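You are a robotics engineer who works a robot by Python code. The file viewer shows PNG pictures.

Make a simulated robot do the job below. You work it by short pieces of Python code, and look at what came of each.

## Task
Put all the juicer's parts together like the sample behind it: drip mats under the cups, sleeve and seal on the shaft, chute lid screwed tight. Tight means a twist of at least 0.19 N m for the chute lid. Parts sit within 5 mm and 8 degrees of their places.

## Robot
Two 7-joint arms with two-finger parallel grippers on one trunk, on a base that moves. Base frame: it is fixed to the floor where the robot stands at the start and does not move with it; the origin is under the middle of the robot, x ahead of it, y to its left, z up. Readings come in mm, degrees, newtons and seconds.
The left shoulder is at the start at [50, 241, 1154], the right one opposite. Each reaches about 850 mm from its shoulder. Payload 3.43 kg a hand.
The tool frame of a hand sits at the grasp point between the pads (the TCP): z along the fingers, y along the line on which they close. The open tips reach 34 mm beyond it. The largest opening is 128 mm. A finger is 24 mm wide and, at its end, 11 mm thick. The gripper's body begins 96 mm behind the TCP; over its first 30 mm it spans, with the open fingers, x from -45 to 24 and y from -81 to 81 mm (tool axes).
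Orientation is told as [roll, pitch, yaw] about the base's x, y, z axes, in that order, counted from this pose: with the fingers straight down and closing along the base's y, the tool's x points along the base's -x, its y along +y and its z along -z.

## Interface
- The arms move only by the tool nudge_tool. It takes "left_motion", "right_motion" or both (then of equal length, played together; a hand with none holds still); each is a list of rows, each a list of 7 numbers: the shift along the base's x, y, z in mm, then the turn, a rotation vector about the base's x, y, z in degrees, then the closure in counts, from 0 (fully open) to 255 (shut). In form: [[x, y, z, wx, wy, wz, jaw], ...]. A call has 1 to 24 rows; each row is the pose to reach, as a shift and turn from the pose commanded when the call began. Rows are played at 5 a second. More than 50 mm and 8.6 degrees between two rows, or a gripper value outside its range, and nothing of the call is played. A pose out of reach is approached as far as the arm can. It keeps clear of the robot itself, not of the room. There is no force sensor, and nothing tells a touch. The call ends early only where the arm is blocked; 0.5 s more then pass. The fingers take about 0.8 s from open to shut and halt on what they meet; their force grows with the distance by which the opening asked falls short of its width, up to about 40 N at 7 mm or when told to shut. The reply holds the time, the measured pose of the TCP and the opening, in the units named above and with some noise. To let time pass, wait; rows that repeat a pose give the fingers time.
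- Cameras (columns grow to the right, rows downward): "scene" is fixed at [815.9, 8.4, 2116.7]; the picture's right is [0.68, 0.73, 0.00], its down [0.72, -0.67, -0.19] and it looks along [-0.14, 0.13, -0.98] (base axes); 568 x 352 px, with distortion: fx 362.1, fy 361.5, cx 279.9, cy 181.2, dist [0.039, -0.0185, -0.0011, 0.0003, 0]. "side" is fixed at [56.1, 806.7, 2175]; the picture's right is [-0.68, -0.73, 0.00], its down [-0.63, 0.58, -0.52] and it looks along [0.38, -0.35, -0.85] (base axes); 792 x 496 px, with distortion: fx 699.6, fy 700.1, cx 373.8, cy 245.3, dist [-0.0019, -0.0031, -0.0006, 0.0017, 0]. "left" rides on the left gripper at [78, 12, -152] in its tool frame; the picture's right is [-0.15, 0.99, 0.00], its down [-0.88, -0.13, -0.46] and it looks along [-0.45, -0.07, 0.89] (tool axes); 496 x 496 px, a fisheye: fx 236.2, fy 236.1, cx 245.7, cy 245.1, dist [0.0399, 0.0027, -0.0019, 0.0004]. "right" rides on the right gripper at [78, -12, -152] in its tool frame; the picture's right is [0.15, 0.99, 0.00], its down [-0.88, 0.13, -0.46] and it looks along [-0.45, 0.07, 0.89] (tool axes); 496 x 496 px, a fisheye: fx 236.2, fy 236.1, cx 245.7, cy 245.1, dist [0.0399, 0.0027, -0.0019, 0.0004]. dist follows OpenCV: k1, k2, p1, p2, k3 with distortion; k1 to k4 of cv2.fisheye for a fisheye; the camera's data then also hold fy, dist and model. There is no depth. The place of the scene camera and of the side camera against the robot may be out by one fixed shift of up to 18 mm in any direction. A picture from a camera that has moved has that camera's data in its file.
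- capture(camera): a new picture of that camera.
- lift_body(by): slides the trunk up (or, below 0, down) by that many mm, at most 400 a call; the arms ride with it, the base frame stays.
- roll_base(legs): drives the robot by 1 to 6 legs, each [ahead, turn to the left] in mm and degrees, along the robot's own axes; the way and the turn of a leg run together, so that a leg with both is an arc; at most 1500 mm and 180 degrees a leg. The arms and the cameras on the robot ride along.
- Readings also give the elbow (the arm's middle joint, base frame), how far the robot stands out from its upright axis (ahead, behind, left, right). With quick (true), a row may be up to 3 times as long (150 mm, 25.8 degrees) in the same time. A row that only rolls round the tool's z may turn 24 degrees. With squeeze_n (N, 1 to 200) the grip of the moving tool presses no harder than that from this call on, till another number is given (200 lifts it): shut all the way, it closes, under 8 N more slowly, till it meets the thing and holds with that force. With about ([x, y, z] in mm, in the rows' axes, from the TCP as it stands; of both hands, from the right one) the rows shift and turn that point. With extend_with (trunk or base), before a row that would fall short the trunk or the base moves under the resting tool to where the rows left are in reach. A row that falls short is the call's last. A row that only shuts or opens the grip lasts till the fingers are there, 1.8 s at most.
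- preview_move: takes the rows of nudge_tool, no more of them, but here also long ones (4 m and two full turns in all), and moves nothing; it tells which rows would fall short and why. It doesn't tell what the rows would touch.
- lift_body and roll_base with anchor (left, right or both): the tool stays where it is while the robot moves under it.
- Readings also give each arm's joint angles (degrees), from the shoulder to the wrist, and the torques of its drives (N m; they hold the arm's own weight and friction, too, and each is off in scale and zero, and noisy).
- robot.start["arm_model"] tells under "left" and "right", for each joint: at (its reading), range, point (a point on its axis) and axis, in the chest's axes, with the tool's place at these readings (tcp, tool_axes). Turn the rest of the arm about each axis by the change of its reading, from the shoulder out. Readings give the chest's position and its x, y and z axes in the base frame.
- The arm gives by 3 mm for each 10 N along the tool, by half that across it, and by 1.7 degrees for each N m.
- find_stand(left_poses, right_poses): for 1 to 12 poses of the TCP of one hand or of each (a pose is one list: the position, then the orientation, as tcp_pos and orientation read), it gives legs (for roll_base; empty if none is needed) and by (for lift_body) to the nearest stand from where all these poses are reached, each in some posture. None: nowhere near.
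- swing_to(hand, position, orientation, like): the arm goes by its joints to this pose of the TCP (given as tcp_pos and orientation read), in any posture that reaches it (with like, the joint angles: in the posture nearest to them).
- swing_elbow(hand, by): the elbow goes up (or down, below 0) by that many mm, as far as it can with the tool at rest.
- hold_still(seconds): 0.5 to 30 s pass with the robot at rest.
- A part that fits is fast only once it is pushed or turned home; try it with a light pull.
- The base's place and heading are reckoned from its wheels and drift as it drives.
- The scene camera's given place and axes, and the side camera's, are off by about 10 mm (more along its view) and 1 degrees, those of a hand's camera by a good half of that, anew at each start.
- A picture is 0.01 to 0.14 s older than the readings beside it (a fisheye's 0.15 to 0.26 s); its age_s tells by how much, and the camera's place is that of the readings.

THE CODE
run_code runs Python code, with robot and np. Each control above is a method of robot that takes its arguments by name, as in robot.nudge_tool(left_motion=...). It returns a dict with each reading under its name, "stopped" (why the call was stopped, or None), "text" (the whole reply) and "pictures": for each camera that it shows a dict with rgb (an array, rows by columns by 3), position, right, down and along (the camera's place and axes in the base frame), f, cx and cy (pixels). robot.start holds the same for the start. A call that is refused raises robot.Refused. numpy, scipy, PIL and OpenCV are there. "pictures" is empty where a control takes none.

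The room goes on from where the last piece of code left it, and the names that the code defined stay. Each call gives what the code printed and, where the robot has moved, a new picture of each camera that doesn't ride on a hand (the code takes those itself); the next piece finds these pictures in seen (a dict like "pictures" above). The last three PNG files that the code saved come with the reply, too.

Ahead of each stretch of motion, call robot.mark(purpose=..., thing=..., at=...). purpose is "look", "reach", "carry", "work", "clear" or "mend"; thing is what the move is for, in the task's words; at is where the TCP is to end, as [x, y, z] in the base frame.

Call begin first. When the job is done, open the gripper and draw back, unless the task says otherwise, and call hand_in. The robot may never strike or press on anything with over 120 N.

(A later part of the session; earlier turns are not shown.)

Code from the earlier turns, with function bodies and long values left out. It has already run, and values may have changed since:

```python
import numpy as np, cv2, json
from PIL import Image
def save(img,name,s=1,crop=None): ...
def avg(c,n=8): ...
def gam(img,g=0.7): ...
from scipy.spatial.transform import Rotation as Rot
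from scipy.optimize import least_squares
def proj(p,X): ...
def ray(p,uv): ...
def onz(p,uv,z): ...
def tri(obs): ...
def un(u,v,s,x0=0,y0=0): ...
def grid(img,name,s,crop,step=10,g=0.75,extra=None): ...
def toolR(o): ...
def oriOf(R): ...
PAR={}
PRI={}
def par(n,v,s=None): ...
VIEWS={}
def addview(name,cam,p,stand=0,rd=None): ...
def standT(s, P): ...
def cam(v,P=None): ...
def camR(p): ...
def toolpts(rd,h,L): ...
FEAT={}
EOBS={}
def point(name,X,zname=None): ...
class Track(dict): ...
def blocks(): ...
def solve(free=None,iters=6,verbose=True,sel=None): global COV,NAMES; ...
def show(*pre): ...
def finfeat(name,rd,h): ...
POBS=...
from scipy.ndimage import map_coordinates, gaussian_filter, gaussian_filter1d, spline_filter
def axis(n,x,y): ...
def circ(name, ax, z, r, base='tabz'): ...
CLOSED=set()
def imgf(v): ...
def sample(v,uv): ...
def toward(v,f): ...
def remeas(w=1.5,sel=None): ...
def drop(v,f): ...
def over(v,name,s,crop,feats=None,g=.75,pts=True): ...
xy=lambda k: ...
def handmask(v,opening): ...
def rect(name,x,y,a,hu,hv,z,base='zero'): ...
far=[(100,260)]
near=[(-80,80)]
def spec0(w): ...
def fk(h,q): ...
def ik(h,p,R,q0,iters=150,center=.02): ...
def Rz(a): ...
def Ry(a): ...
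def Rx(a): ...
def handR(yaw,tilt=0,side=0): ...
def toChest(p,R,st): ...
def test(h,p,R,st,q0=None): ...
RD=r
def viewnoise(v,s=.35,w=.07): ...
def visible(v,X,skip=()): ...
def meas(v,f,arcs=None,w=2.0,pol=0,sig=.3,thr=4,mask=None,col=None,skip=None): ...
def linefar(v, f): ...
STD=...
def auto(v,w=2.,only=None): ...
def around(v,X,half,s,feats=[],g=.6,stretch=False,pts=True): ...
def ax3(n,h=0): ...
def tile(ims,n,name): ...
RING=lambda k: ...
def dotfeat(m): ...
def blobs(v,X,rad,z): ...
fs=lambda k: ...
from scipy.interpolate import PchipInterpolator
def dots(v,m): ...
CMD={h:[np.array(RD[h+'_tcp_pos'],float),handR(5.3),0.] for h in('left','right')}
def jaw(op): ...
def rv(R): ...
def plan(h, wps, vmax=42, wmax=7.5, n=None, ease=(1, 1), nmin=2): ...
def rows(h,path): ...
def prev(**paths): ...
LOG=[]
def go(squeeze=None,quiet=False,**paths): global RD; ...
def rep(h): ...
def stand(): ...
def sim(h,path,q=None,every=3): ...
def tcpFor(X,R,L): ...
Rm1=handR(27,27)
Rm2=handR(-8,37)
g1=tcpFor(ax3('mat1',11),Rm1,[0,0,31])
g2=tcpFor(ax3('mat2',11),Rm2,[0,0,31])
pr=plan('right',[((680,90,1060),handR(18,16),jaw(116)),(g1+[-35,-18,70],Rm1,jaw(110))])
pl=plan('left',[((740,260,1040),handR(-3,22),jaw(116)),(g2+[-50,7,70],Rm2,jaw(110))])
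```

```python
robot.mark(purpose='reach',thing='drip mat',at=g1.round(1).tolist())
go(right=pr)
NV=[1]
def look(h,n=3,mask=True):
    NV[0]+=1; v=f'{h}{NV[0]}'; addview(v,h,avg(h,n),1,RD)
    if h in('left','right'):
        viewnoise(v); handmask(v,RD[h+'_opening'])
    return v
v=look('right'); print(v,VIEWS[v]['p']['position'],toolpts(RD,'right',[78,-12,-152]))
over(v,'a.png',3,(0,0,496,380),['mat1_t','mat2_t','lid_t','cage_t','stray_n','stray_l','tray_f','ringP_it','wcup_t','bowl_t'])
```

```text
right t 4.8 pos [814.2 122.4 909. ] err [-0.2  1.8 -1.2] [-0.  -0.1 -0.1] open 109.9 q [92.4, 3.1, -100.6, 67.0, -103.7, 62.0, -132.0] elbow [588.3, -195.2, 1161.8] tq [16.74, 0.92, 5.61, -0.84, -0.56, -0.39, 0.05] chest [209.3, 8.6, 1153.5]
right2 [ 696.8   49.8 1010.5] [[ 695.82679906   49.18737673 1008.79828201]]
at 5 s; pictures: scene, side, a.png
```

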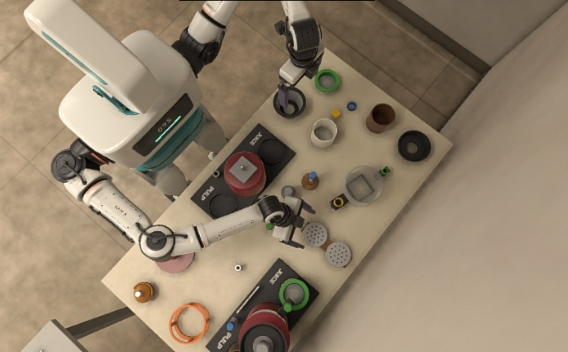

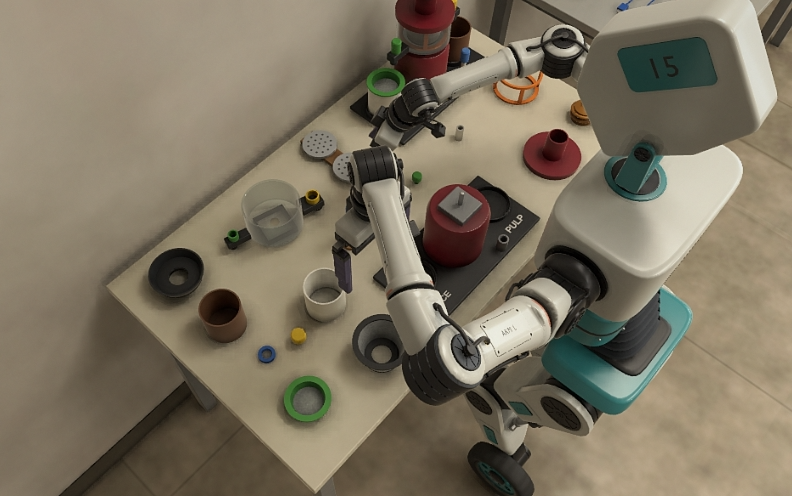

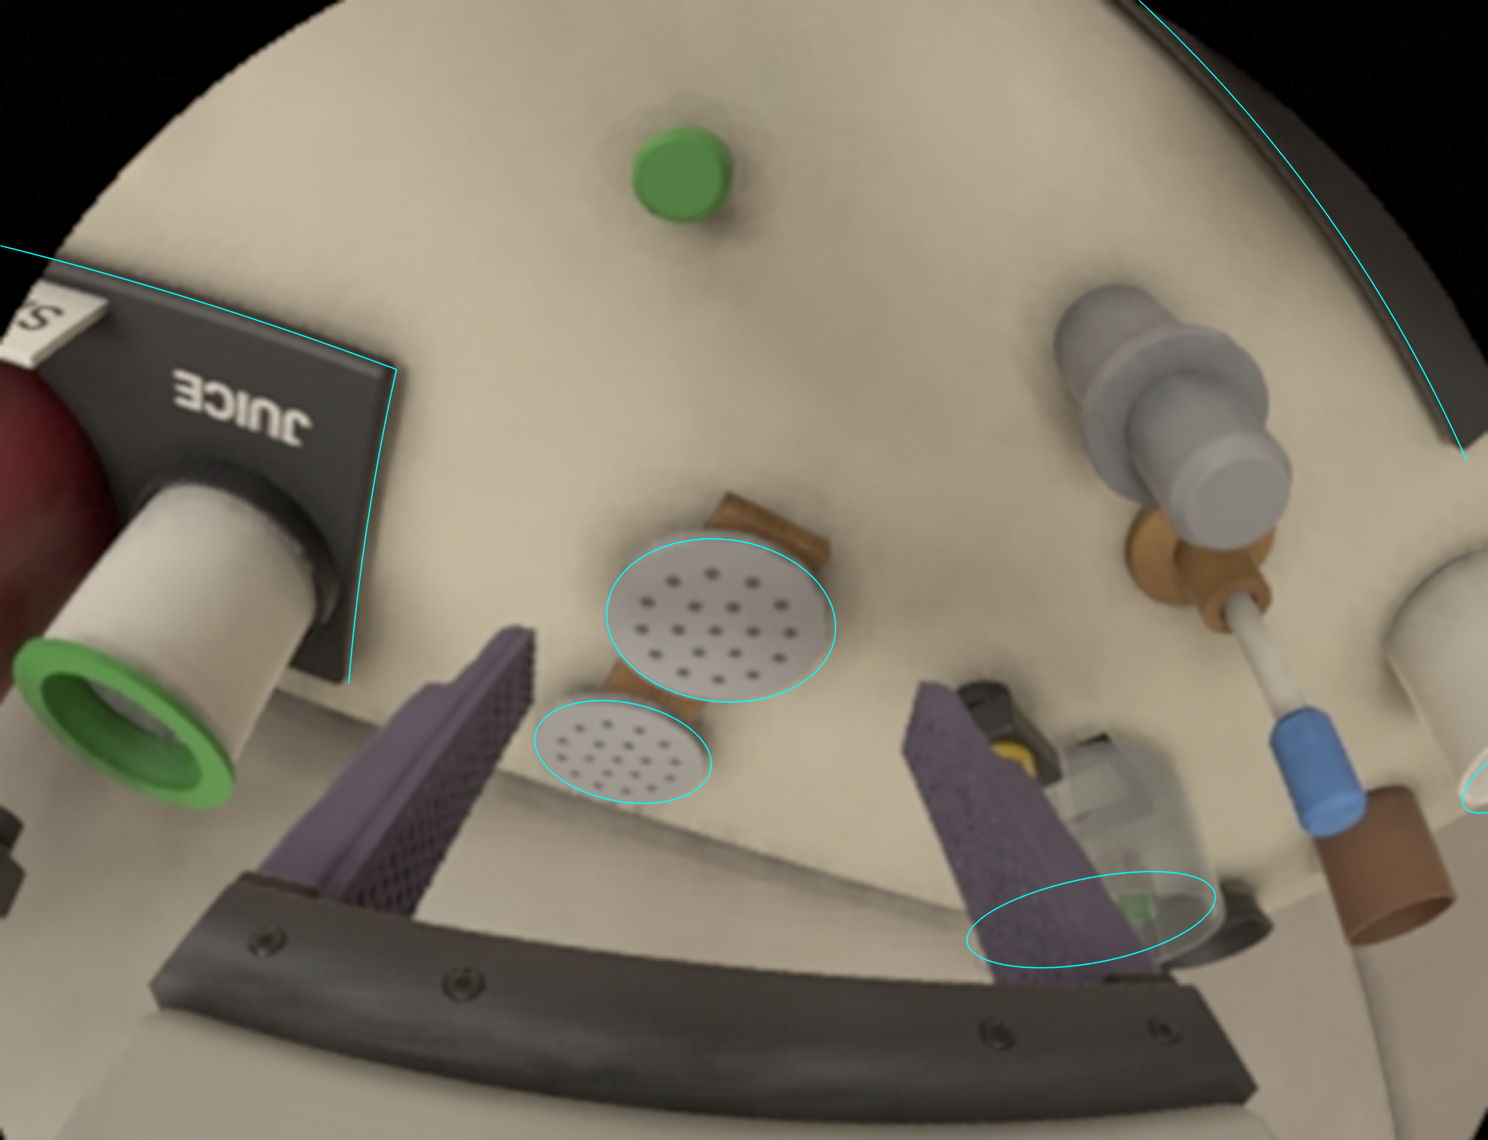

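```python
def camtool(v):
    V=VIEWS[v];h=V['cam'];R=toolR(V['rd'][h+'_orientation']); return (R.T@(V['p']['position']-np.array(V['rd'][h+'_tcp_pos']))).round(2),(V['R']@R).round(4)
for vv in VIEWS:
    if VIEWS[vv]['cam'] in('left','right'): print(vv,*[x.tolist() for x in camtool(vv)])
print(dots(v,'mat1'),dots(v,'mat2'))
# pusher / plug / brush shapes
circ('push_top','pusher',88,16);circ('push_fl','pusher',52,25);circ('push_b','pusher','zero',20)
circ('brush_t','brush',135,10);circ('brush_b','brush',103,'brush_t_r')
axis('bstand',711,269);circ('bstand_t','bstand',8,30);circ('bstand_n','bstand',40,12)
PAR['gplug_t_h']=30
meas(v,'gplug_t',None,2.5,col=(1,0,0)); meas(v,'stray_l',[(.1,.9)],2); 
meas(v,'mat1_t',far,1.5,col=(.5,0,-.5),thr=1.5)
solve(); show('mat','tabz','right_','gplug','J_','ring')
circ('mat1_b','mat1',10,'mat1_t_r')
fs=['push_top','push_fl','push_b','brush_t','brush_b','bstand_t','bstand_n']
tile([around(v,ax3('mat1',10),50,7,['mat1_t','mat1_b']),around(v,ax3('pusher',70),88,4,fs),around('side0',ax3('pusher',40)/2+ax3('brush',60)/2,50,7,fs),around('right1',ax3('pusher',40)/2+ax3('brush',60)/2,50,7,fs)],2,'a.png')
```

```text
left0 [75.94, 10.2, -151.63] [[-0.1453, 0.9894, -0.0008], [-0.8818, -0.1299, -0.4534], [-0.4487, -0.0652, 0.8913]]
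right0 [77.36, -11.0, -151.57] [[0.1459, 0.9893, -0.0007], [-0.8796, 0.1294, -0.4579], [-0.4529, 0.0674, 0.889]]
left1 [76.63, 11.09, -152.78] [[-0.146, 0.9893, 0.0019], [-0.8812, -0.1292, -0.4548], [-0.4497, -0.0681, 0.8906]]
right1 [77.27, -10.88, -153.14] [[0.1451, 0.9894, -0.0001], [-0.8815, 0.1293, -0.4541], [-0.4492, 0.066, 0.891]]
right2 [76.21, -11.9, -152.99] [[0.147, 0.9891, -0.0016], [-0.8807, 0.1301, -0.4554], [-0.4503, 0.0683, 0.8903]]
19 19
{'scene0': 0.18, 'side0': 0.22, 'left0': 0.21, 'right0': 0.24, 'left1': 0.2, 'right1': 0.24, 'right2': 0.27, 'side1': 0.27} step 0.006
mat1_x=860.7(0.9) mat1_y=143.5(0.8) mat2_x=965.6(1.0) mat2_y=154.0(0.9) mat1_t_h=16.2(0.6) mat1_t_r=42.8(0.2) mat1_a=5.6(0.5) mat2_a=5.6(0.6)
tabz=802.2(1.5)
right_tx=4.3(0.5) right_rx=0.1(0.1) right_ty=-3.0(0.9) right_ry=0.3(0.1) right_tz=-5.2(1.2) right_rz=0.1(0.1)
gplug_x=728.3(0.8) gplug_y=47.9(0.7) gplug_t_h=23.9(1.0) gplug_t_r=12.3(0.1)
J_x=544.8(0.6) J_y=109.8(0.5)
ringJ_x=533.6(0.7) ringJ_y=244.0(0.5) ringP_x=559.2(0.8) ringP_y=-25.3(0.6) ringJ_t_h=20.0 ringJ_t_r=51.0 ring_ri=44.3(0.3) ring_ro=49.8(0.3) ring_h=15.1(0.4)
at 5 s; pictures: a.png
```

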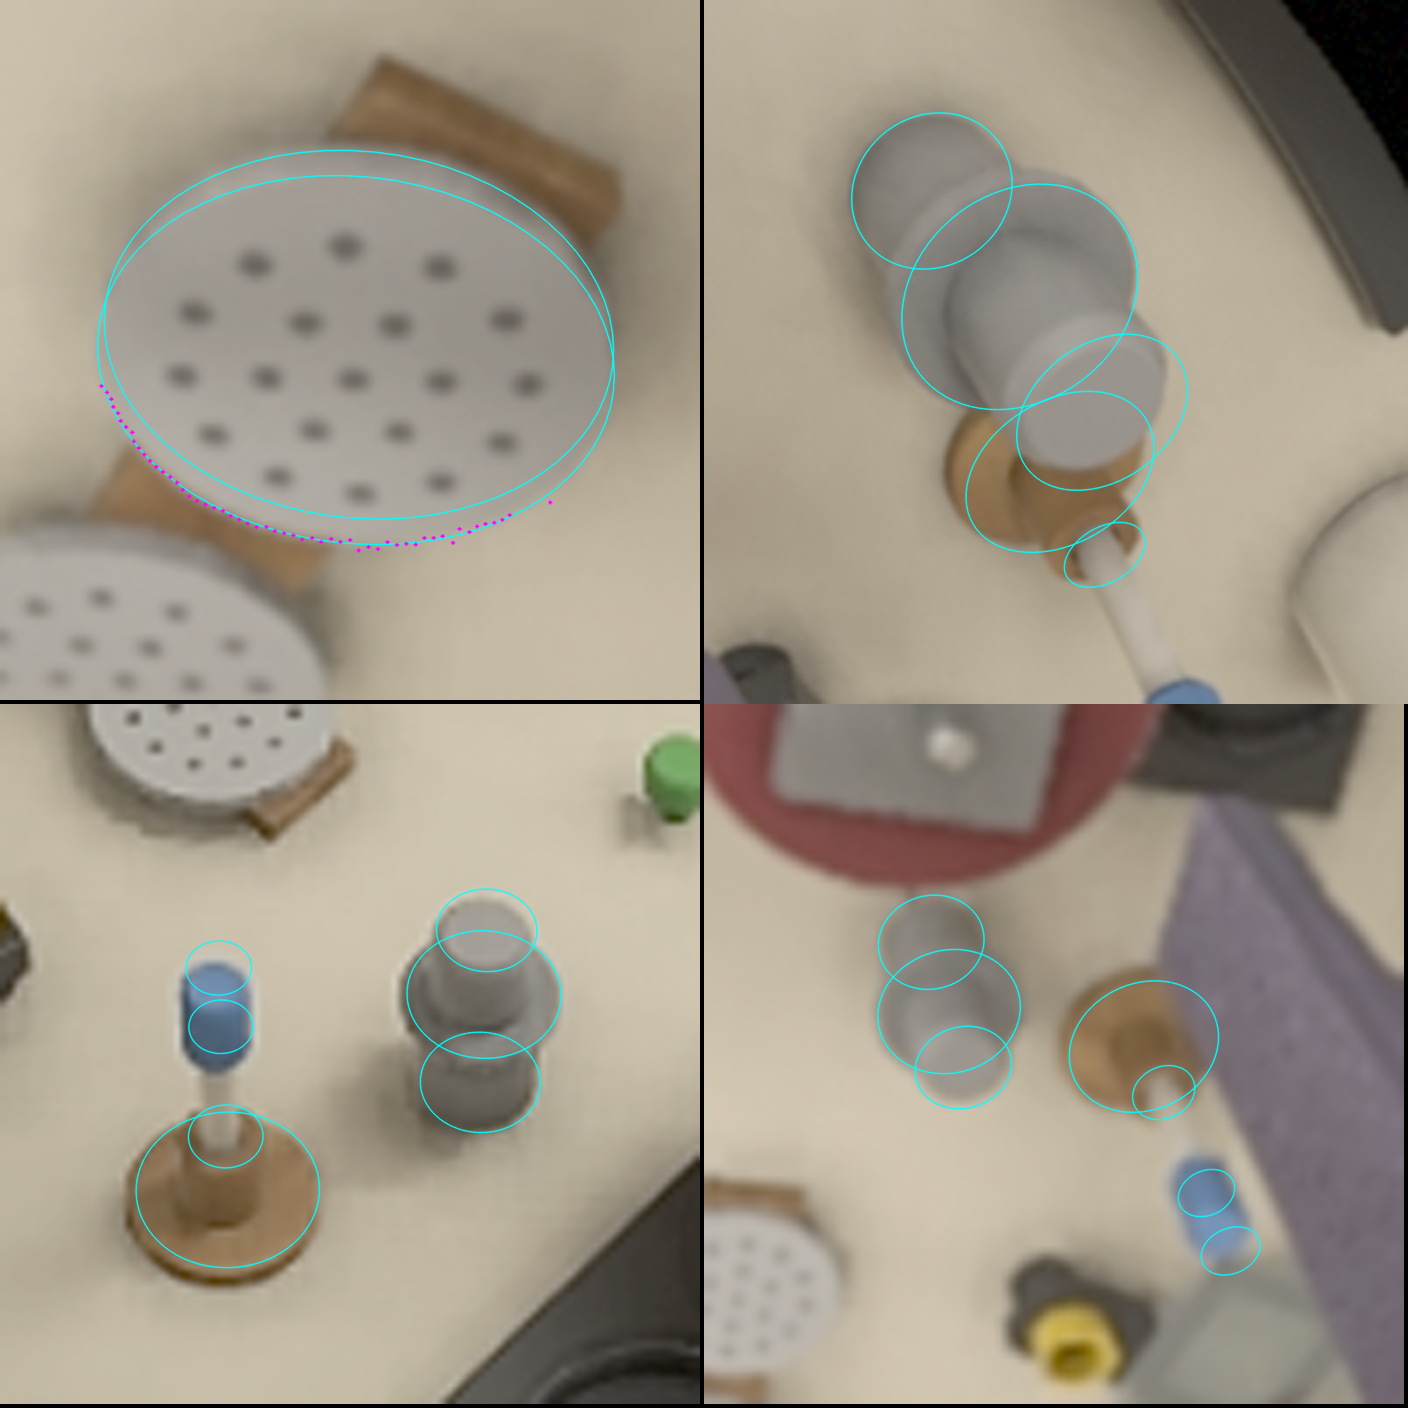

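```python
def mount(h):
    Ts=[];Rs=[]
    for vv,V in VIEWS.items():
        if V['cam'] in('left','right') and V['rd'] is not None:
            hh=V['cam'];R=toolR(V['rd'][hh+'_orientation']); t=R.T@(V['p']['position']-np.array(V['rd'][hh+'_tcp_pos'])); Rc=V['R']@R
            if hh!=h: t=t*[1,-1,1]; Rc=np.diag([-1,1,1])@Rc@np.diag([1,-1,1])
            Ts.append(t);Rs.append(Rc)
    u,s,vt=np.linalg.svd(np.mean(Rs,0)); return np.mean(Ts,0),u@vt
MOUNT={h:mount(h) for h in('left','right')}; print(MOUNT)
def tool(v,P=None):
    # tool pose in the world from the picture's camera data
    V=VIEWS[v]; t,Rc=MOUNT[V['cam']]; R=V['R'].T@Rc; p=np.array(V['p']['position'])-R@t
    A,b=standT(V['stand'],P or PAR); return A@p+b,A@R
def sync(h,v):
    p,R=tool(v); print('sync',(p-CMD[h][0]).round(2),rv(R@CMD[h][1].T).round(2)); CMD[h][0]=p; CMD[h][1]=R
def finfeat(name,v):
    def fn(P,t):
        t=np.atleast_2d(t); p,R=tool(v,P); return p+np.c_[t[:,0]*P['fin_w'],t[:,1]*(P['fin_y']+t[:,2]),np.full(len(t),P['fin_z'])]@R.T
    FEAT[name]=fn
finfeat('finL0','left0');finfeat('finR0','right0')
for k in list(PRI):
    if k[-3:-1] in('_d','_w') and k.split('_')[0] in VIEWS: PRI[k]=(0,.15 if k[-2]=='d' else .04)
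def viewnoise(v,s=.15,w=.04):
    for a in 'xyz': par(f'{v}_d{a}',0,s); par(f'{v}_w{a}',0,w)
solve(); show('mat','tabz','right_','left_','ring','J_','fin')
sync('right',v)
fw=np.array([np.cos(np.radians(27)),np.sin(np.radians(27)),0])
zb=PAR['tabz']+PAR['mat1_t_h']-8
g1=tcpFor(np.r_[ax3('mat1')[:2],zb-1]-3*fw,Rm1,[12,0,34]); print(g1)
p=plan('right',[(g1,Rm1,jaw(108))],vmax=25); go(right=p+[(g1,Rm1,jaw(76))])
va=look('right')
over(va,'a.png',4,(100,120,400,350),['mat1_t','mat2_t'])
```

```text
{'left': (array([  76.68060753,   11.0142422 , -152.42147611]), array([[-1.45872744e-01,  9.89303115e-01,  6.98943095e-04],
       [-8.80952770e-01, -1.29574944e-01, -4.55118172e-01],
       [-4.50159260e-01, -6.70050723e-02,  8.90430773e-01]])), 'right': (array([  76.68060753,  -11.0142422 , -152.42147611]), array([[ 1.45872744e-01,  9.89303115e-01, -6.98943095e-04],
       [-8.80952770e-01,  1.29574944e-01, -4.55118172e-01],
       [-4.50159260e-01,  6.70050723e-02,  8.90430773e-01]]))}
{'scene0': 0.18, 'side0': 0.22, 'left0': 0.21, 'right0': 0.24, 'left1': 0.21, 'right1': 0.24, 'right2': 0.29, 'side1': 0.27} step 0.011
mat1_x=861.6(0.7) mat1_y=142.1(0.5) mat2_x=966.3(0.9) mat2_y=152.3(0.6) mat1_t_h=16.2(0.6) mat1_t_r=42.7(0.2) mat1_a=5.4(0.5) mat2_a=5.4(0.6) mat1_b_h=10.0
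tabz=804.9(1.3)
right_tx=3.3(0.4) right_rx=0.0(0.1) right_ty=-2.1(0.7) right_ry=0.2(0.1) right_tz=-5.8(1.0) right_rz=0.2(0.1)
left_tx=-0.5(0.4) left_rx=-0.1(0.1) left_ty=-1.9(0.7) left_ry=0.3(0.1) left_tz=-3.4(1.0) left_rz=0.4(0.1)
ringJ_x=535.5(0.6) ringJ_y=243.1(0.4) ringP_x=560.2(0.8) ringP_y=-25.7(0.6) ringJ_t_h=20.0 ringJ_t_r=51.0 ring_ri=44.2(0.3) ring_ro=49.7(0.3) ring_h=15.1(0.4)
J_x=546.2(0.6) J_y=109.1(0.5)
fin_z=31.4(1.3) fin_w=11.7(0.2) fin_y=65.2(0.3)
sync [ 0.28  1.32 -0.41] [-0.01 -0.13 -0.07]
[854.67159664 138.55053701 847.83530529]
right t 6.7 pos [854.1 138.6 848.2] err [-0.6  0.   0.4] [ 0.2  0.1 -0.2] open 84.3 q [84.0, -6.4, -101.0, 44.5, -102.4, 55.4, -144.3] elbow [580.6, -144.8, 1115.9] tq [17.61, 0.0, 4.04, -0.12, -0.46, -0.35, 0.07] chest [209.3, 8.5, 1153.5]
at 7 s; pictures: scene, side, a.png
```

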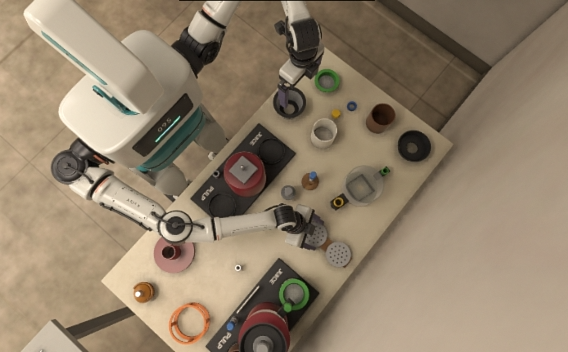

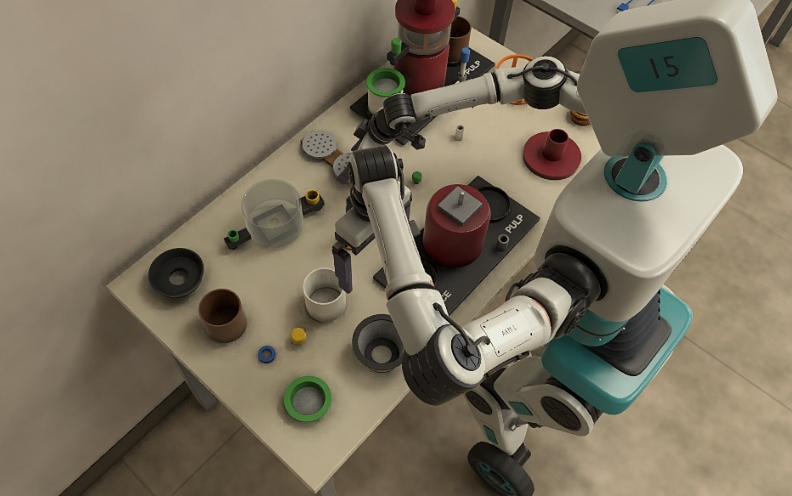

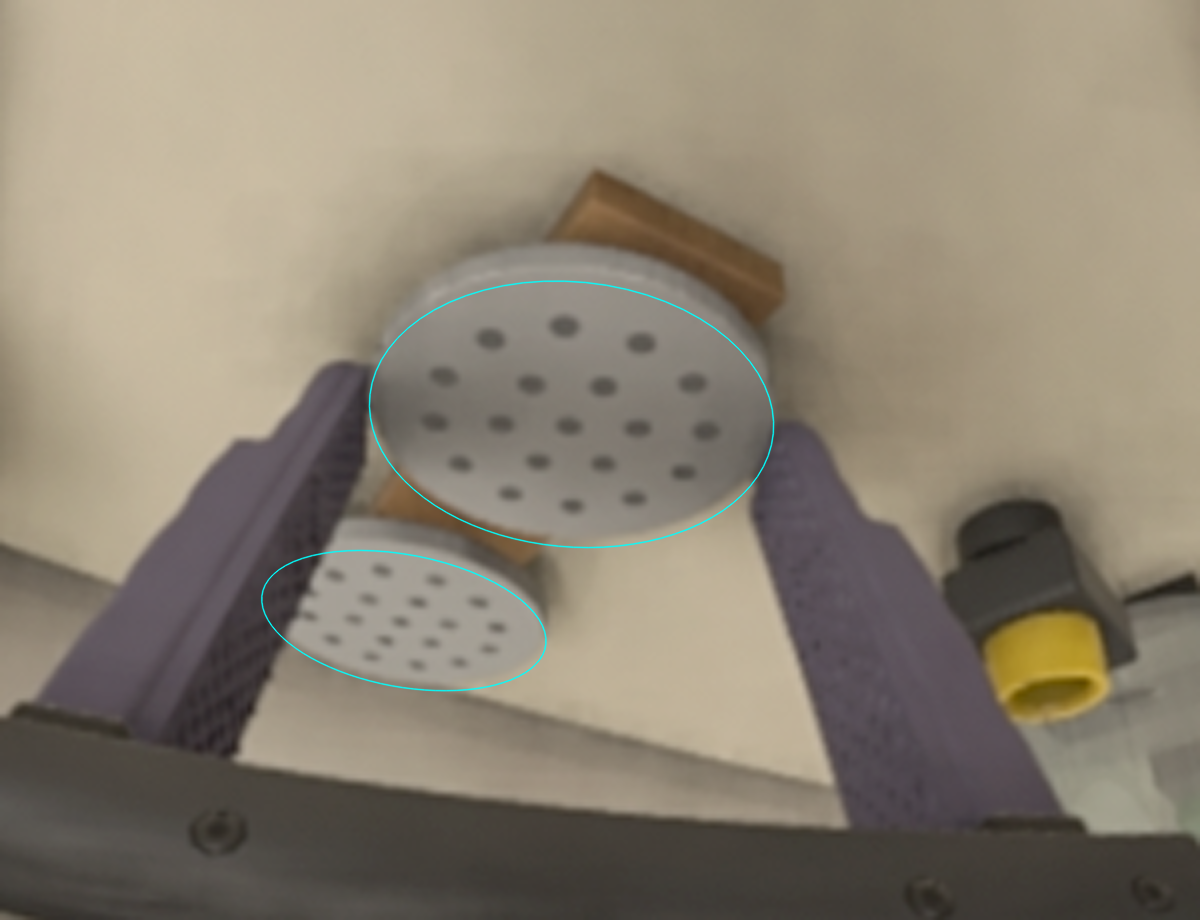

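```python
print(dots(va,'mat2'))
solve(); show('mat','tabz','right_','fin','ringP')
axis('S',957,-179); axis('Sw',943,-45); axis('Sb',971,-313); axis('Sg',945,-77); axis('Sbr',871,-248); axis('gsp',873,480); axis('ysp',835,280)
OBST={'mot':('J',0,150,68),'plate':('J',150,162,48),'shaft':('J',162,202,6),'wcup':('wcup',0,85,43),'bcup':('bcup',0,85,43),'str':('strainer',0,68,60),'lid':('lid',0,15,71),'chute':('lid',12,80,25),
'pusher':('pusher',0,86,26),'brush':('brush',0,128,11),'bstand':('brush',0,8,32),'bowl':('bowl',0,84,68),'gsp':('gsp',0,52,20),'ysp':('ysp',0,52,28),'holder':('holder',0,52,12),'sieve':('sieve',0,20,49),'hopper':('hopper',0,40,61),'seal':('seal',0,8,19),'yplug':('yplug',0,30,17),'gplug':('gplug',0,30,13),
'sleeve':('sleeve',0,42,10),'cage':('cage',0,62,62),'auger':('auger',0,78,36),'S':('S',0,400,72),'Sw':('Sw',0,112,49),'Sb':('Sb',0,240,45),'Sg':('Sg',160,225,22),'Sbr':('Sbr',0,135,12),'ringJ':('ringJ',0,22,50),'ringP':('ringP',0,22,50),'mat2':('mat2',0,17,43)}
def boxpts(x0,x1,y0,y1,z0,z1,st=12):
    g=[np.linspace(a,b,max(2,int(abs(b-a)/st)+2)) for a,b in((x0,x1),(y0,y1),(z0,z1))]; return np.array(np.meshgrid(*g)).reshape(3,-1).T
def gpts(h,op):
    s=1 if h=='left' else -1; G={}
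    G['finger']=np.vstack([boxpts(-12,12,k*op/2,k*(op/2+th),z0,z1,8) for k in(-1,1) for z0,z1,th in[(34,0,11),(0,-50,18),(-50,-96,22)]])
    G['body']=np.vstack([boxpts(-45,24,-81,81,-96,-126),boxpts(-35,35,-81,81,-126,-160),boxpts(-45,45,-45,45,-160,-270)])
    G['cam']=boxpts(40,100,s*11-22,s*11+22,-145,-185)
    return G
def cylpts(r,z0,z1,n=24):
    a=np.linspace(0,2*np.pi,n,endpoint=False); return np.vstack([np.c_[r*np.cos(a),r*np.sin(a),np.full(n,z)] for z in np.linspace(z0,z1,max(2,int(abs(z1-z0)/12)+1))])
def clear(h,path,load=None,skip=(),op=None,lim=30):
    res={}; path=[tuple(CMD[h])]+list(path); dense=[]
    for a,b in zip(path[:-1],path[1:]):
        for f in(.33,.67,1): dense.append((a[0]+(b[0]-a[0])*f,Rot.from_rotvec(np.radians(rv(b[1]@a[1].T))*f).as_matrix()@a[1],a[2]+(b[2]-a[2])*f))
    st=stand()
    for i,(p,R,j) in enumerate(dense):
        G=gpts(h,op if op is not None else 128*(1-j/255))
        if load is not None: G['load']=load
        for part,L in G.items():
            X=p+L@R.T; z=X[:,2]-PAR['tabz']; D={'table':z.min()}
            c=(X-[st[0],st[1],0])@Rz(st[2]); D['chest']=np.hypot(np.maximum(c[:,0]-150,0),np.maximum(np.abs(c[:,1])-170,0)).min()
            for k,(ax,z0,z1,r) in OBST.items():
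                a=np.hypot(X[:,0]-PAR[ax+'_x'],X[:,1]-PAR[ax+'_y'])-r; b=np.maximum(z-z1,z0-z)
                D[k]=np.where((a<0)&(b<0),np.maximum(a,b),np.hypot(np.maximum(a,0),np.maximum(b,0))).min()
            for k,d in D.items():
                if k not in skip and d<res.get((part,k),(lim,))[0]: res[part,k]=(round(float(d),1),round(i/3,1))
    print('clear',len(path)-1,'rows',{f'{a}/{b}':x for (a,b),x in sorted(res.items(),key=lambda e:e[1])})
def matpose(v):
    # mat centre (top face) and normal in the tool frame, from the dots
    p,R=tool(v); c=cam(v); X0=HM[0]; n0=HM[1]
    Xw=p+R@X0; uv,W=blobs(v,Xw,36,Xw[2]); best=None
    rr=np.r_[0,[PAR['dot_r1']]*6,[PAR['dot_r2']]*12]; aa=np.r_[0,np.arange(6)*60,np.arange(12)*30]
    for a0 in range(0,60,5):
        M=np.c_[rr*np.cos(np.radians(aa+a0)),rr*np.sin(np.radians(aa+a0)),np.zeros(19)]; D=np.linalg.norm((W-W.mean(0))[:,None]-M[None],axis=2)
        if best is None or D.min(1).sum()<best[0]: best=(D.min(1).sum(),M,D.argmin(1))
    M=best[1][best[2]]; s=least_squares(lambda x:(proj(c,x[:3]+M@Rot.from_rotvec(x[3:]).as_matrix().T)-uv).ravel(),np.r_[W.mean(0),0,0,0],loss='soft_l1',f_scale=.3)
    n=Rot.from_rotvec(s.x[3:]).as_matrix()[:,2]; print('n dots',len(uv),'rms',np.std(s.fun).round(2),'world',s.x[:3].round(1),n.round(3),'tool',(R.T@(s.x[:3]-p)).round(1),(R.T@n).round(3))
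    return R.T@(s.x[:3]-p),R.T@n
p_,R_=tool(va); HM=(R_.T@(ax3('mat1',PAR['mat1_t_h'])-p_),R_.T@[0,0,1]); print(HM); HM=matpose(va)
load=HM[0]+cylpts(43,0,-8)@R_
Rp=handR(42,27); rel=np.r_[ax3('ringP')[:2],PAR['trayz']+14+2+8]; tp=tcpFor(rel,Rp,HM[0]); print(tp)
p=plan('right',[(g1+[-15,-10,45],None),((725,5,925),handR(33,27)),(tp+[0,0,30],Rp)],vmax=40)
clear('right',p+[(tp,Rp,jaw(100))],load,op=86); sim('right',p); prev(right=p+[(tp,Rp,jaw(100))])
```

```text
16
{'scene0': 0.18, 'side0': 0.22, 'left0': 0.21, 'right0': 0.24, 'left1': 0.21, 'right1': 0.25, 'right2': 0.27, 'right3': 0.25, 'side1': 0.29} step 0.005
mat1_x=862.2(0.7) mat1_y=141.8(0.5) mat2_x=967.0(0.8) mat2_y=151.8(0.6) mat1_t_h=16.0(0.6) mat1_t_r=42.9(0.2) mat1_a=5.5(0.5) mat2_a=5.4(0.5) mat1_b_h=10.0
tabz=803.1(1.3)
right_tx=3.2(0.4) right_rx=0.1(0.1) right_ty=-2.1(0.7) right_ry=0.2(0.0) right_tz=-5.5(1.0) right_rz=0.2(0.1)
fin_z=32.0(1.3) fin_w=11.7(0.2) fin_y=65.3(0.3)
ringP_x=560.1(0.8) ringP_y=-26.3(0.5)
(array([ 4.58169438,  0.13710412, 28.74052042]), array([-0.45665729,  0.00108301, -0.88964203]))
n dots 19 rms 0.11 world [861.5 141.6 819.2] [-0.005 -0.001  1.   ] tool [ 5.2  0.3 28.4] [-0.452  0.003 -0.892]
[554.16771626 -31.99179483 863.01366837]
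clear 13 rows {'finger/ringP': (2.1, 12.7), 'load/ringP': (2.1, 12.7), 'load/table': (14.4, 0.0), 'finger/table': (14.5, 0.0), 'finger/mot': (14.9, 10.7), 'load/mat2': (21.1, 0.0), 'load/mot': (25.2, 12.7)}
0 [851. 137. 865.] [  86   -5 -101   47 -102   57 -143] 0.0 elbow [ 581. -151. 1128.]
3 [791.  67. 917.] [  94   15 -101   83 -105   62 -130] 0.0 elbow [ 589. -262. 1173.]
6 [704.  -3. 924.] [  97   33 -101  112 -110   64 -124] 0.0 elbow [ 563. -356. 1182.]
9 [594. -30. 905.] [  93   41 -102  136 -121   69 -114] 0.0 elbow [ 543. -394. 1162.]
11 [554. -32. 893.] [  89   41 -103  142 -126   72 -109] 0.0 elbow [ 543. -393. 1146.]
every row is in reach
at 7 s; pictures: scene, side
```

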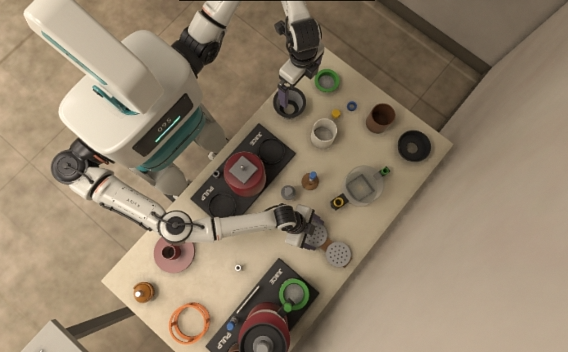

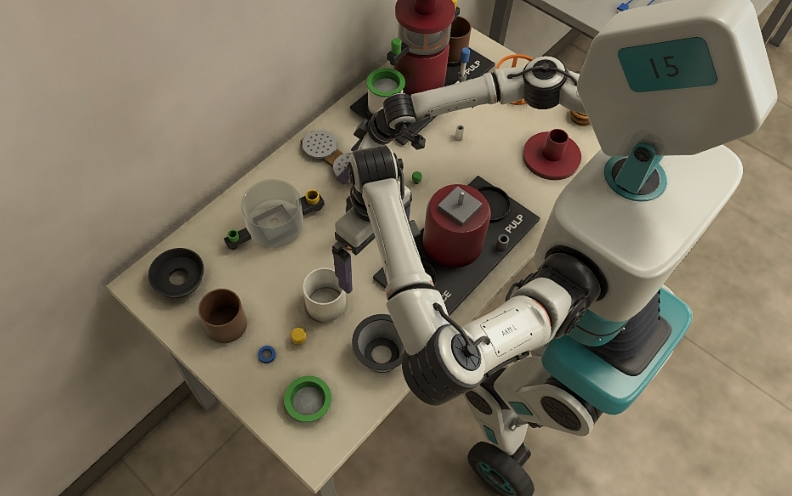

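```python
def okprev(**paths):
    t=robot.preview_move(**{h+'_motion':rows(h,p) for h,p in paths.items()})['text']
    if 'every row is in reach' not in t: raise RuntimeError(t)
Rp=handR(55,27); tp=tcpFor(rel,Rp,HM[0])
p=plan('right',[(g1+[-15,-10,45],None),((725,5,925),handR(38,27)),(tp+[0,0,30],Rp)],vmax=40)
clear('right',p+[(tp,Rp,jaw(100))],load,op=86); okprev(right=p+[(tp,Rp,jaw(100))])
robot.mark(purpose='carry',thing='drip mat',at=tp.round(1).tolist())
go(right=p); v=look('right'); OBST['rack']=('mat1',0,9,55)
HM=matpose(v)
over(v,'a.png',3,(0,20,496,380),list(RING('ringP'))+['tray_n','tray_r','tray_f','mot_b','lid_t'])
```

```text
clear 13 rows {'finger/ringP': (2.1, 12.7), 'load/ringP': (2.1, 12.7), 'finger/table': (14.4, 0.0), 'load/table': (14.4, 0.0), 'finger/mot': (19.7, 10.0), 'load/mat2': (21.1, 0.0), 'load/mot': (25.3, 11.7)}
right t 9.5 pos [556.1 -32.9 893.3] err [0.5 0.3 0.3] [-0. -0.  0.] open 84.3 q [94.7, 45.6, -107.5, 140.7, -120.9, 60.9, -126.4] elbow [530.9, -410.2, 1166.3] tq [10.03, -0.69, 4.79, 0.67, -0.55, -0.26, 0.02] chest [210.1, 9.4, 1152.7]
n dots 19 rms 0.3 world [560.7 -27.5 865.2] [ 0.006 -0.001  1.   ] tool [ 5.9 -0.4 28.3] [-0.457 -0.009 -0.89 ]
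at 10 s; pictures: scene, side, a.png
```

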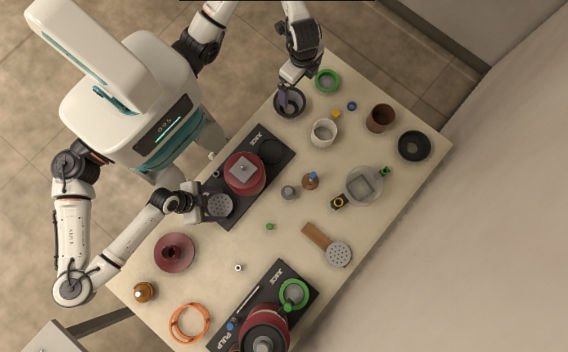

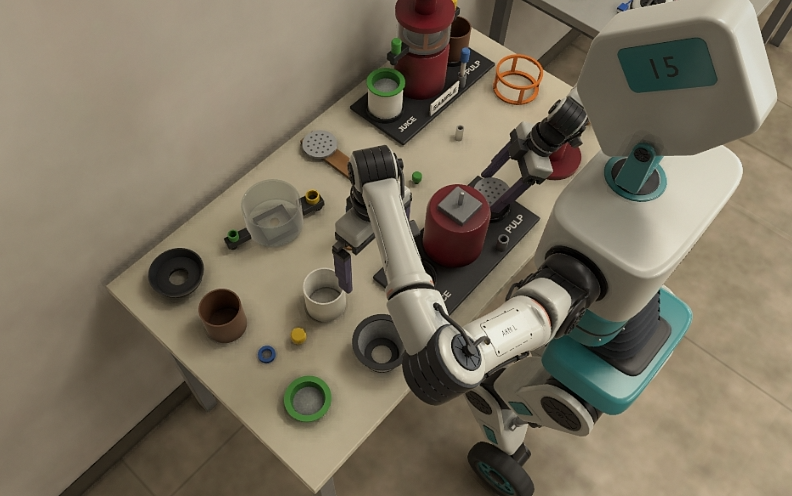

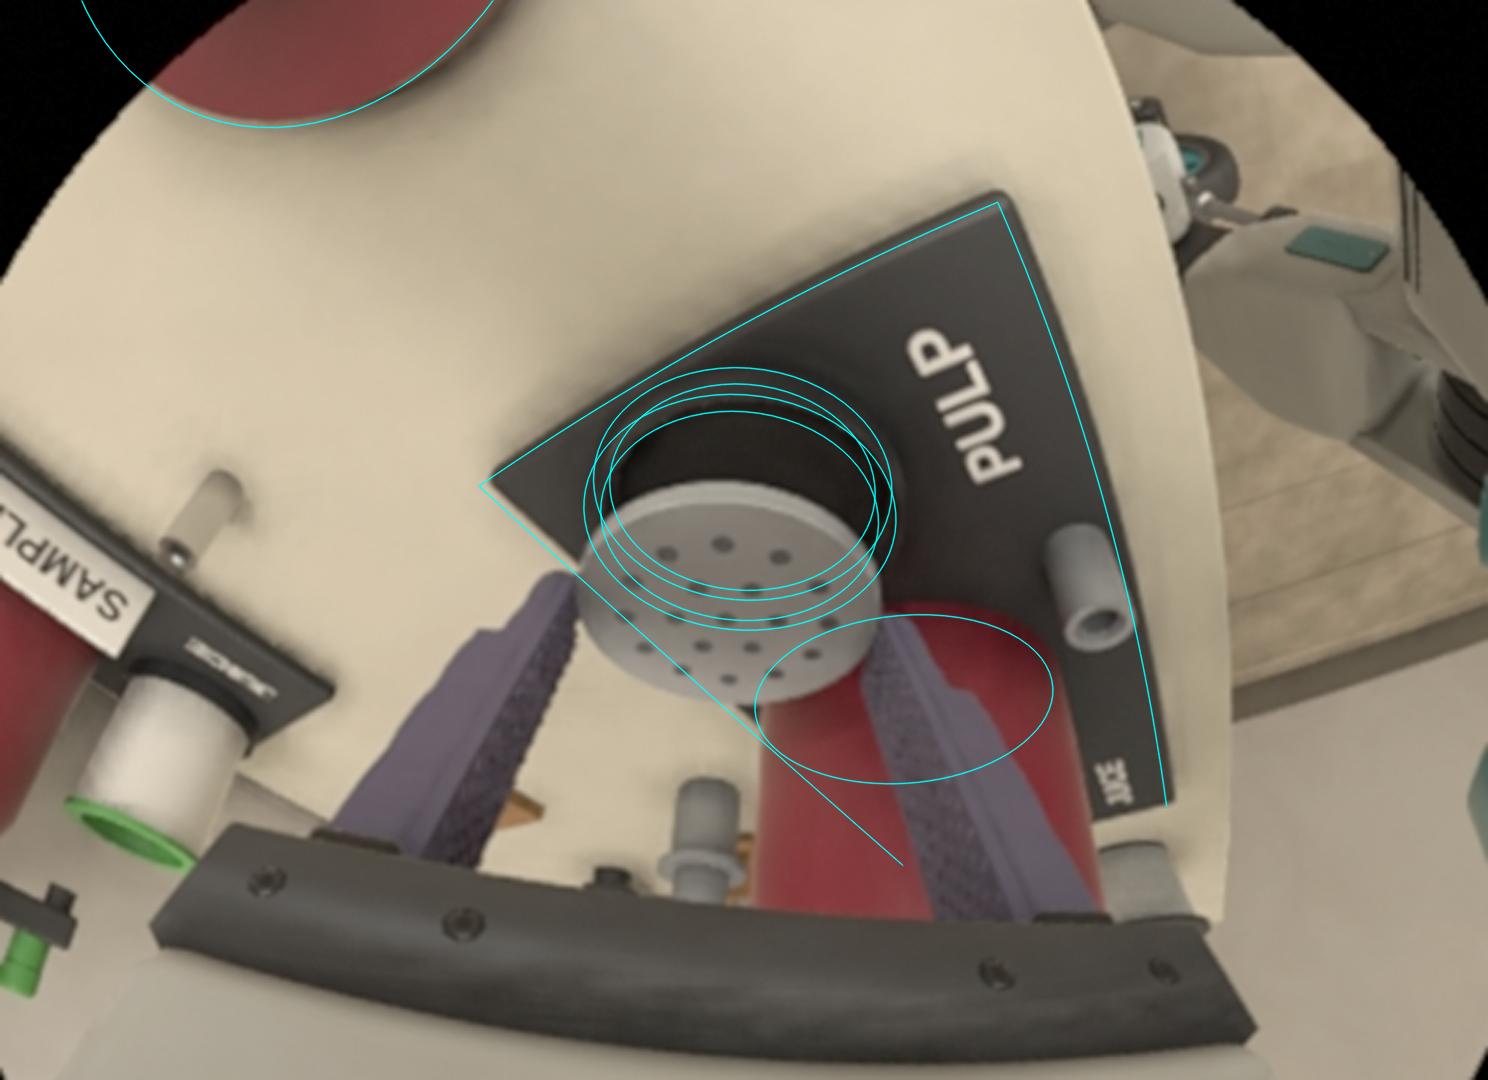

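```python
def rectify(v,X,hu,hv,res=.5,ang=5.7):
    a=np.arange(-hu,hu+1e-6,res);b=np.arange(-hv,hv+1e-6,res);A,B=np.meshgrid(a,b,indexing='ij')
    W=X+np.stack([A,B,0*A],-1)@Rz(ang).T; uv=proj(cam(v),W.reshape(-1,3)).reshape(*A.shape,2); return sample(v,uv),W,uv
def textobs(v,n,sig=.15,hu=17,hv=41):
    X=FEAT[n](PAR,0)[0].copy()
    for it in range(2):
        im,W,uv=rectify(v,X,hu,hv); g=(im.clip(0,255).mean(2)/255)**2.2
        bord=np.zeros(g.shape,bool);bord[:3]=bord[-3:]=True;bord[:,:3]=bord[:,-3:]=True
        I,Jx=np.indices(g.shape);A=np.stack([np.ones(g.shape),I,Jx],-1); co=np.linalg.lstsq(A[bord],g[bord],rcond=None)[0]
        w=g-A@co; w=np.clip(w-.08*w.max(),0,None); X=(W*w[...,None]).sum((0,1))/w.sum()
    POBS[:]=[o for o in POBS if not(o[0]==v and o[1]==n)]
    sc=np.linalg.norm(proj(cam(v),X+[0,1,0])-proj(cam(v),X))
    POBS.append((v,n,0,proj(cam(v),X)[0],np.hypot(sig,.25*sc))); return im.clip(0,255).astype(np.uint8)
point('tP',onz(cam('right1'),un(696,166,4,40,110),PAR['trayz'])[0],'trayz');point('tJ',onz(cam('left1'),un(664,262,4,0,90),PAR['trayz'])[0],'trayz');point('tS',onz(cam('right2'),un(240,405,3),PAR['trayz'])[0],'trayz')
ims=[textobs(a,b) for a,b in[('scene0','tP'),('side1','tP'),('right0','tP'),('right1','tP'),(v,'tP'),('scene0','tJ'),('left0','tJ'),('left1','tJ'),('right1','tJ'),('scene0','tS'),('side0','tS'),('right2','tS'),('right1','tS')]]
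tile([cv2.resize(i,None,fx=1.5,fy=1.5) for i in ims],5,'b.png')
# tray's lower edge, seen from outside
for nm in('tray','stray'):
    rect(nm+'b',0,0,0,'trayb_hu','trayb_hv','trayb_h','tabz')
    for s in 'nlfr':
        f0=FEAT[f'{nm}b_{s}']
        class Al:
            def __init__(s,P,nm): s.P=P;s.nm=nm
            def __getitem__(s,k): return s.P[s.nm+k[-2:]] if k in(s.nm+'b_x',s.nm+'b_y',s.nm+'b_a') else s.P[k]
        FEAT[f'{nm}b_{s}']=lambda P,t,f0=f0,nm=nm:f0(Al(P,nm),t)
par('trayb_hu',92,3);par('trayb_hv',190,3);par('trayb_h',1,1)
circ('hold_o','holder',50,12);circ('hold_i','holder','hold_o_h',7);circ('hold_b','holder','zero','hold_o_r','trayz')
def addmask(v,X,d=5):
    M=np.zeros((496,496),np.uint8); cv2.fillConvexPoly(M,cv2.convexHull(proj(cam(v),X).astype(np.int32)),1); VIEWS[v]['mask']|=cv2.dilate(M,np.ones((d,d),np.uint8))>0
p_,R_=tool(v); addmask(v,p_+load@R_.T)
meas(v,'trayb_r',[(.08,.92)],2.5,sig=.5);meas(v,'trayb_n',[(.05,.3)],2.5,sig=.5);meas(v,'tray_f',[(.85,.97)],2.5);meas(v,'lid_t',[(100,260)],2.5,1,skip=())
meas('right1','trayb_n',[(.08,.92)],2,sig=.5);meas('left1','trayb_l',[(.08,.92)],2,sig=.5);meas('left0','trayb_n',[(.08,.92)],2,sig=.5);meas('right0','trayb_n',[(.08,.92)],2,sig=.5);meas('side0','trayb_l',[(.5,.92)],2,sig=.5);meas('right2','strayb_n',[(.85,.97)],2,sig=.5)
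for vv in(v,'right1','right0','left1','side1','scene0'): meas(vv,'hold_o',far,2.5,-1)
meas(v,'hold_b',near,2.5,-1)
solve();remeas(1.2);solve(); show('tabz','tray','right_','left_','fin','ringP','ringJ_','J_','hold')
over(v,'a.png',5,(140,50,400,280),list(RING('ringP'))+['trayb_n','trayb_r','tray_f','hold_o','hold_i','hold_b'],g=.45)
```

```text
{'scene0': 0.19, 'side0': 0.22, 'left0': 0.21, 'right0': 0.21, 'left1': 0.22, 'right1': 0.23, 'right2': 0.23, 'right3': 0.23, 'side1': 0.26, 'right4': 0.25} step 0.033
{'scene0': 0.2, 'side0': 0.22, 'left0': 0.22, 'right0': 0.23, 'left1': 0.23, 'right1': 0.23, 'right2': 0.22, 'right3': 0.22, 'side1': 0.35, 'right4': 0.24} step 0.029
tabz=801.6(1.0)
trayz=810.6(0.9) tray_x=529.5(0.5) tray_y=107.3(0.4) tray_a=5.4(0.1) tray_hu=92.1(0.2) tray_hv=189.9(0.2) trayb_x=0.0 trayb_y=0.0 trayb_a=0.0 trayb_hu=91.8(0.4) trayb_hv=189.8(0.4) trayb_h=1.2(0.7)
right_tx=2.7(0.4) right_rx=0.0(0.1) right_ty=-3.2(0.7) right_ry=0.1(0.0) right_tz=-5.0(0.8) right_rz=0.2(0.1)
left_tx=-0.2(0.4) left_rx=-0.1(0.1) left_ty=-3.2(0.6) left_ry=0.3(0.1) left_tz=-2.3(0.8) left_rz=0.4(0.1)
fin_z=33.5(1.2) fin_w=11.8(0.2) fin_y=65.6(0.3)
ringP_x=560.5(0.6) ringP_y=-27.5(0.5)
ringJ_x=535.5(0.5) ringJ_y=242.9(0.4) ringJ_t_h=20.0 ringJ_t_r=51.0
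J_x=546.0(0.5) J_y=108.1(0.4)
holder_x=462.9(0.5) holder_y=38.6(0.4) hold_o_h=47.8(0.6) hold_o_r=12.7(0.2) hold_i_r=7.0
at 10 s; pictures: b.png, a.png
```

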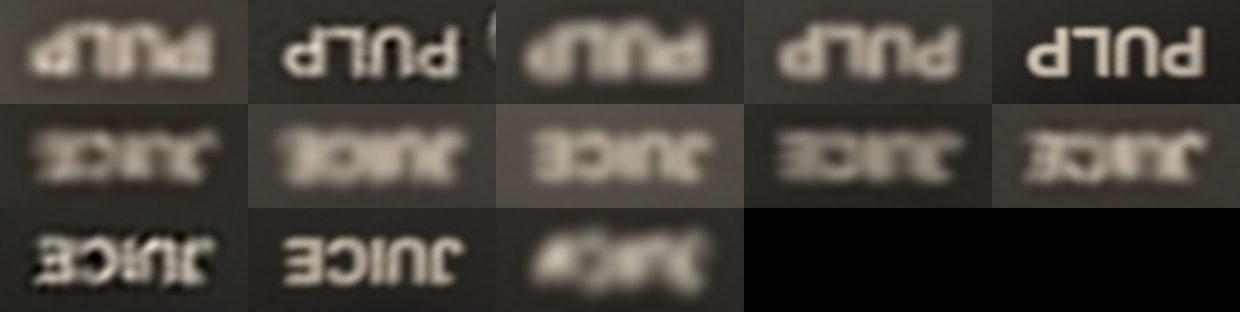

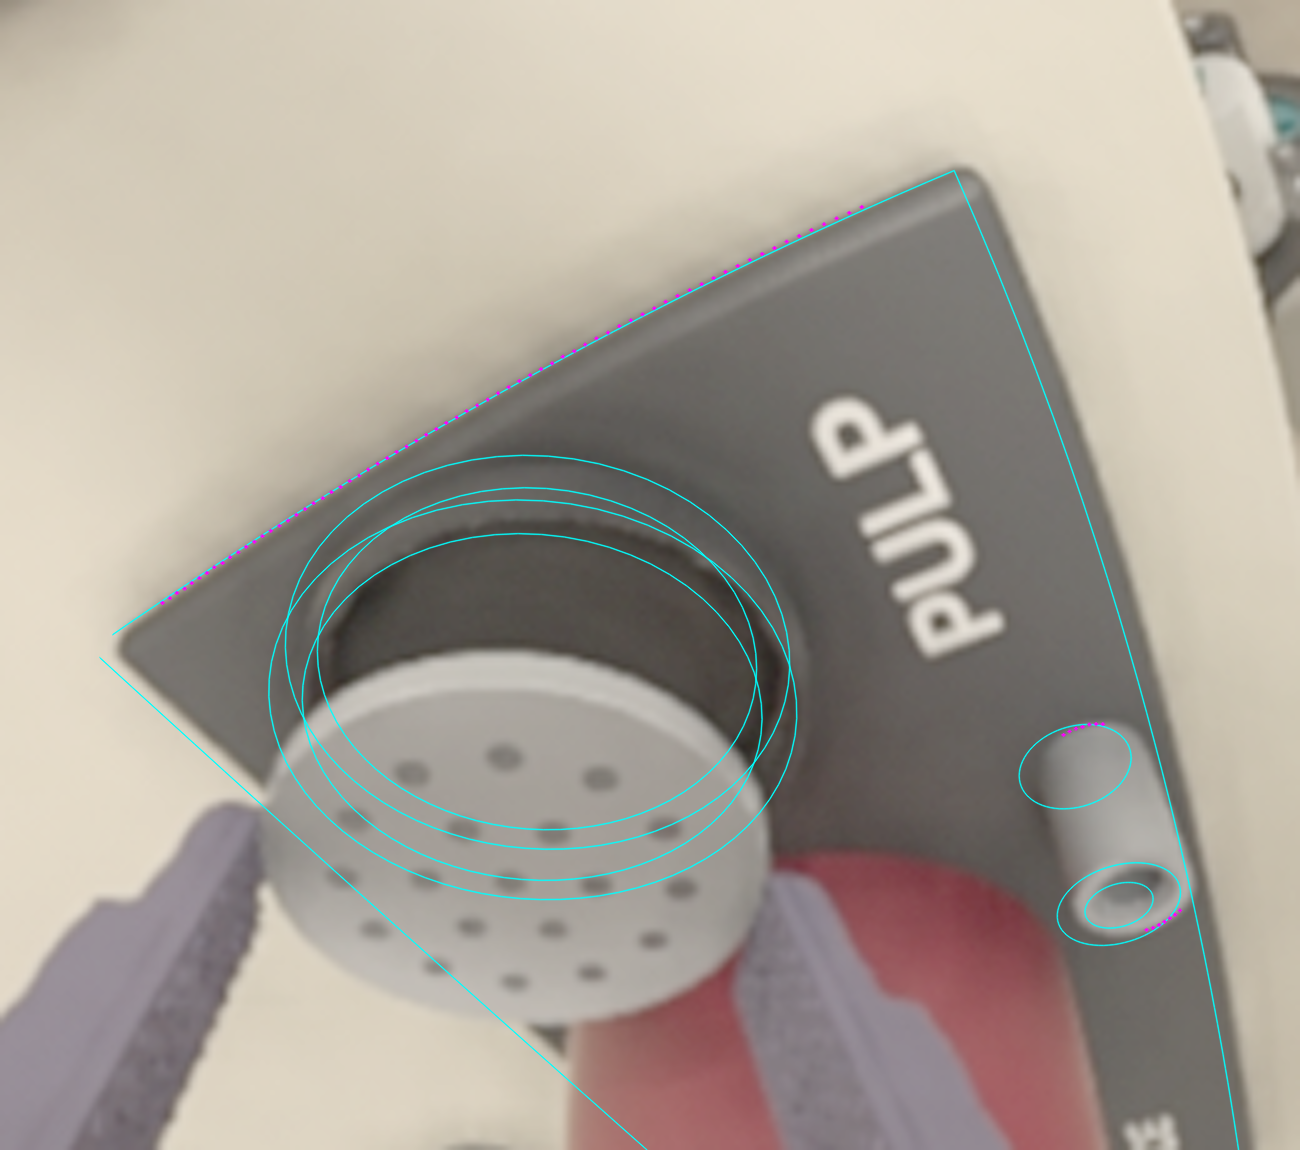

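```python
def resid(v):
    c=cam(v)
    for vv,f,t,uv,sg in POBS:
        if vv==v: print(f,(proj(c,FEAT[f](PAR,t))-uv).mean(0).round(2),end='; ')
    for (vv,f),o in EOBS.items():
        if vv==v and len(o['t']): r=((proj(c,FEAT[f](PAR,o['t']))-o['uv'])*o['n']).sum(1); print(f,len(r),r.mean().round(2),r.std().round(2),end='; ')
    print()
resid(v)
vs=look('side',4); vc=look('scene',4)
def shift(a,b,box):
    x0,y0,x1,y1=box; A=VIEWS[a]['p']['rgb'][y0:y1,x0:x1].astype(np.float32).mean(2);B=VIEWS[b]['p']['rgb'][y0:y1,x0:x1].astype(np.float32).mean(2)
    W=np.eye(2,3,dtype=np.float32); cc,W=cv2.findTransformECC(A,B,W,cv2.MOTION_TRANSLATION,(3,100,1e-6),None,1); return round(cc,3),W[:,2].round(2)
print('motor',shift('side1',vs,(430,185,470,215)),'pulp',shift('side1',vs,(500,212,530,250)),'sample',shift('side1',vs,(352,80,420,140)),'body',shift('side1',vs,(560,330,690,410)),'wheel',shift('side1',vs,(470,420,540,490)),'head',shift('side1',vs,(620,30,740,130)),'leftarm',shift('side1',vs,(380,200,420,300)))
print('tray',shift('scene1',vc,(240,125,295,170)))
print(RD['text'])
print(tool(v),camtool(v))
```

```text
tP [-4.53  0.08]; trayb_r 70 0.13 0.34; hold_o 7 0.02 0.56; hold_b 7 0.38 0.57; 
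motor (0.937, array([-0.06, -0.17], dtype=float32)) pulp (0.972, array([-0.01,  0.  ], dtype=float32)) sample (0.999, array([0.01, 0.01], dtype=float32)) body (0.998, array([-0.27,  0.06], dtype=float32)) wheel (0.994, array([-0.31, -0.24], dtype=float32)) head (0.972, array([-0.42,  0.48], dtype=float32)) leftarm (0.991, array([-0.01, -0.07], dtype=float32))
tray (0.98, array([-0.08, -0.12], dtype=float32))
clock: 9.5
left_tcp_pos: [511.3, 389.1, 1123.4]
left_orientation: [0.1, 0.0, 5.3]
left_opening: 128.0
left_joint angles: [-3.3, 121.8, 25.8, 113.1, -52.4, 95.0, -146.9]
left_joint torques: [6.11, 7.86, 4.63, -3.79, -0.01, 0.07, -0.07]
left_elbow: [241.1, 514.9, 1324.0]
right_tcp_pos: [556.1, -32.9, 893.3]
right_orientation: [0.0, -27.0, 55.0]
right_opening: 84.3
right_joint angles: [94.7, 45.6, -107.5, 140.7, -120.9, 60.9, -126.4]
right_joint torques: [10.03, -0.69, 4.79, 0.67, -0.55, -0.26, 0.02]
right_elbow: [530.9, -410.2, 1166.3]
right joints allow a turn about the tool's z of: [340.0, -80.0]
trunk travel left (down, up): [-325.0, 76.0]
robot x, y, heading: [211.0, 10.7, 5.4]
stands out: [399.0, 280.0, 574.0, 515.0]
chest position: [210.1, 9.4, 1152.7]
chest axes: [[0.9958, 0.0916, 0.0], [-0.0916, 0.9958, 0.0], [0.0, 0.0, 1.0]]
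(array([556.00842178, -33.51107136, 893.10673092]), array([[-0.51030774, -0.81856471,  0.26370027],
       [-0.72983826,  0.57440483,  0.37066859],
       [-0.45488693, -0.00330349, -0.89054307]])) (array([  77.41,  -10.82, -152.46]), array([[ 0.1465,  0.9892,  0.0028],
       [-0.8804,  0.1317, -0.4556],
       [-0.451 ,  0.0642,  0.8902]]))
at 10 s; pictures: none, as the robot has not moved
```

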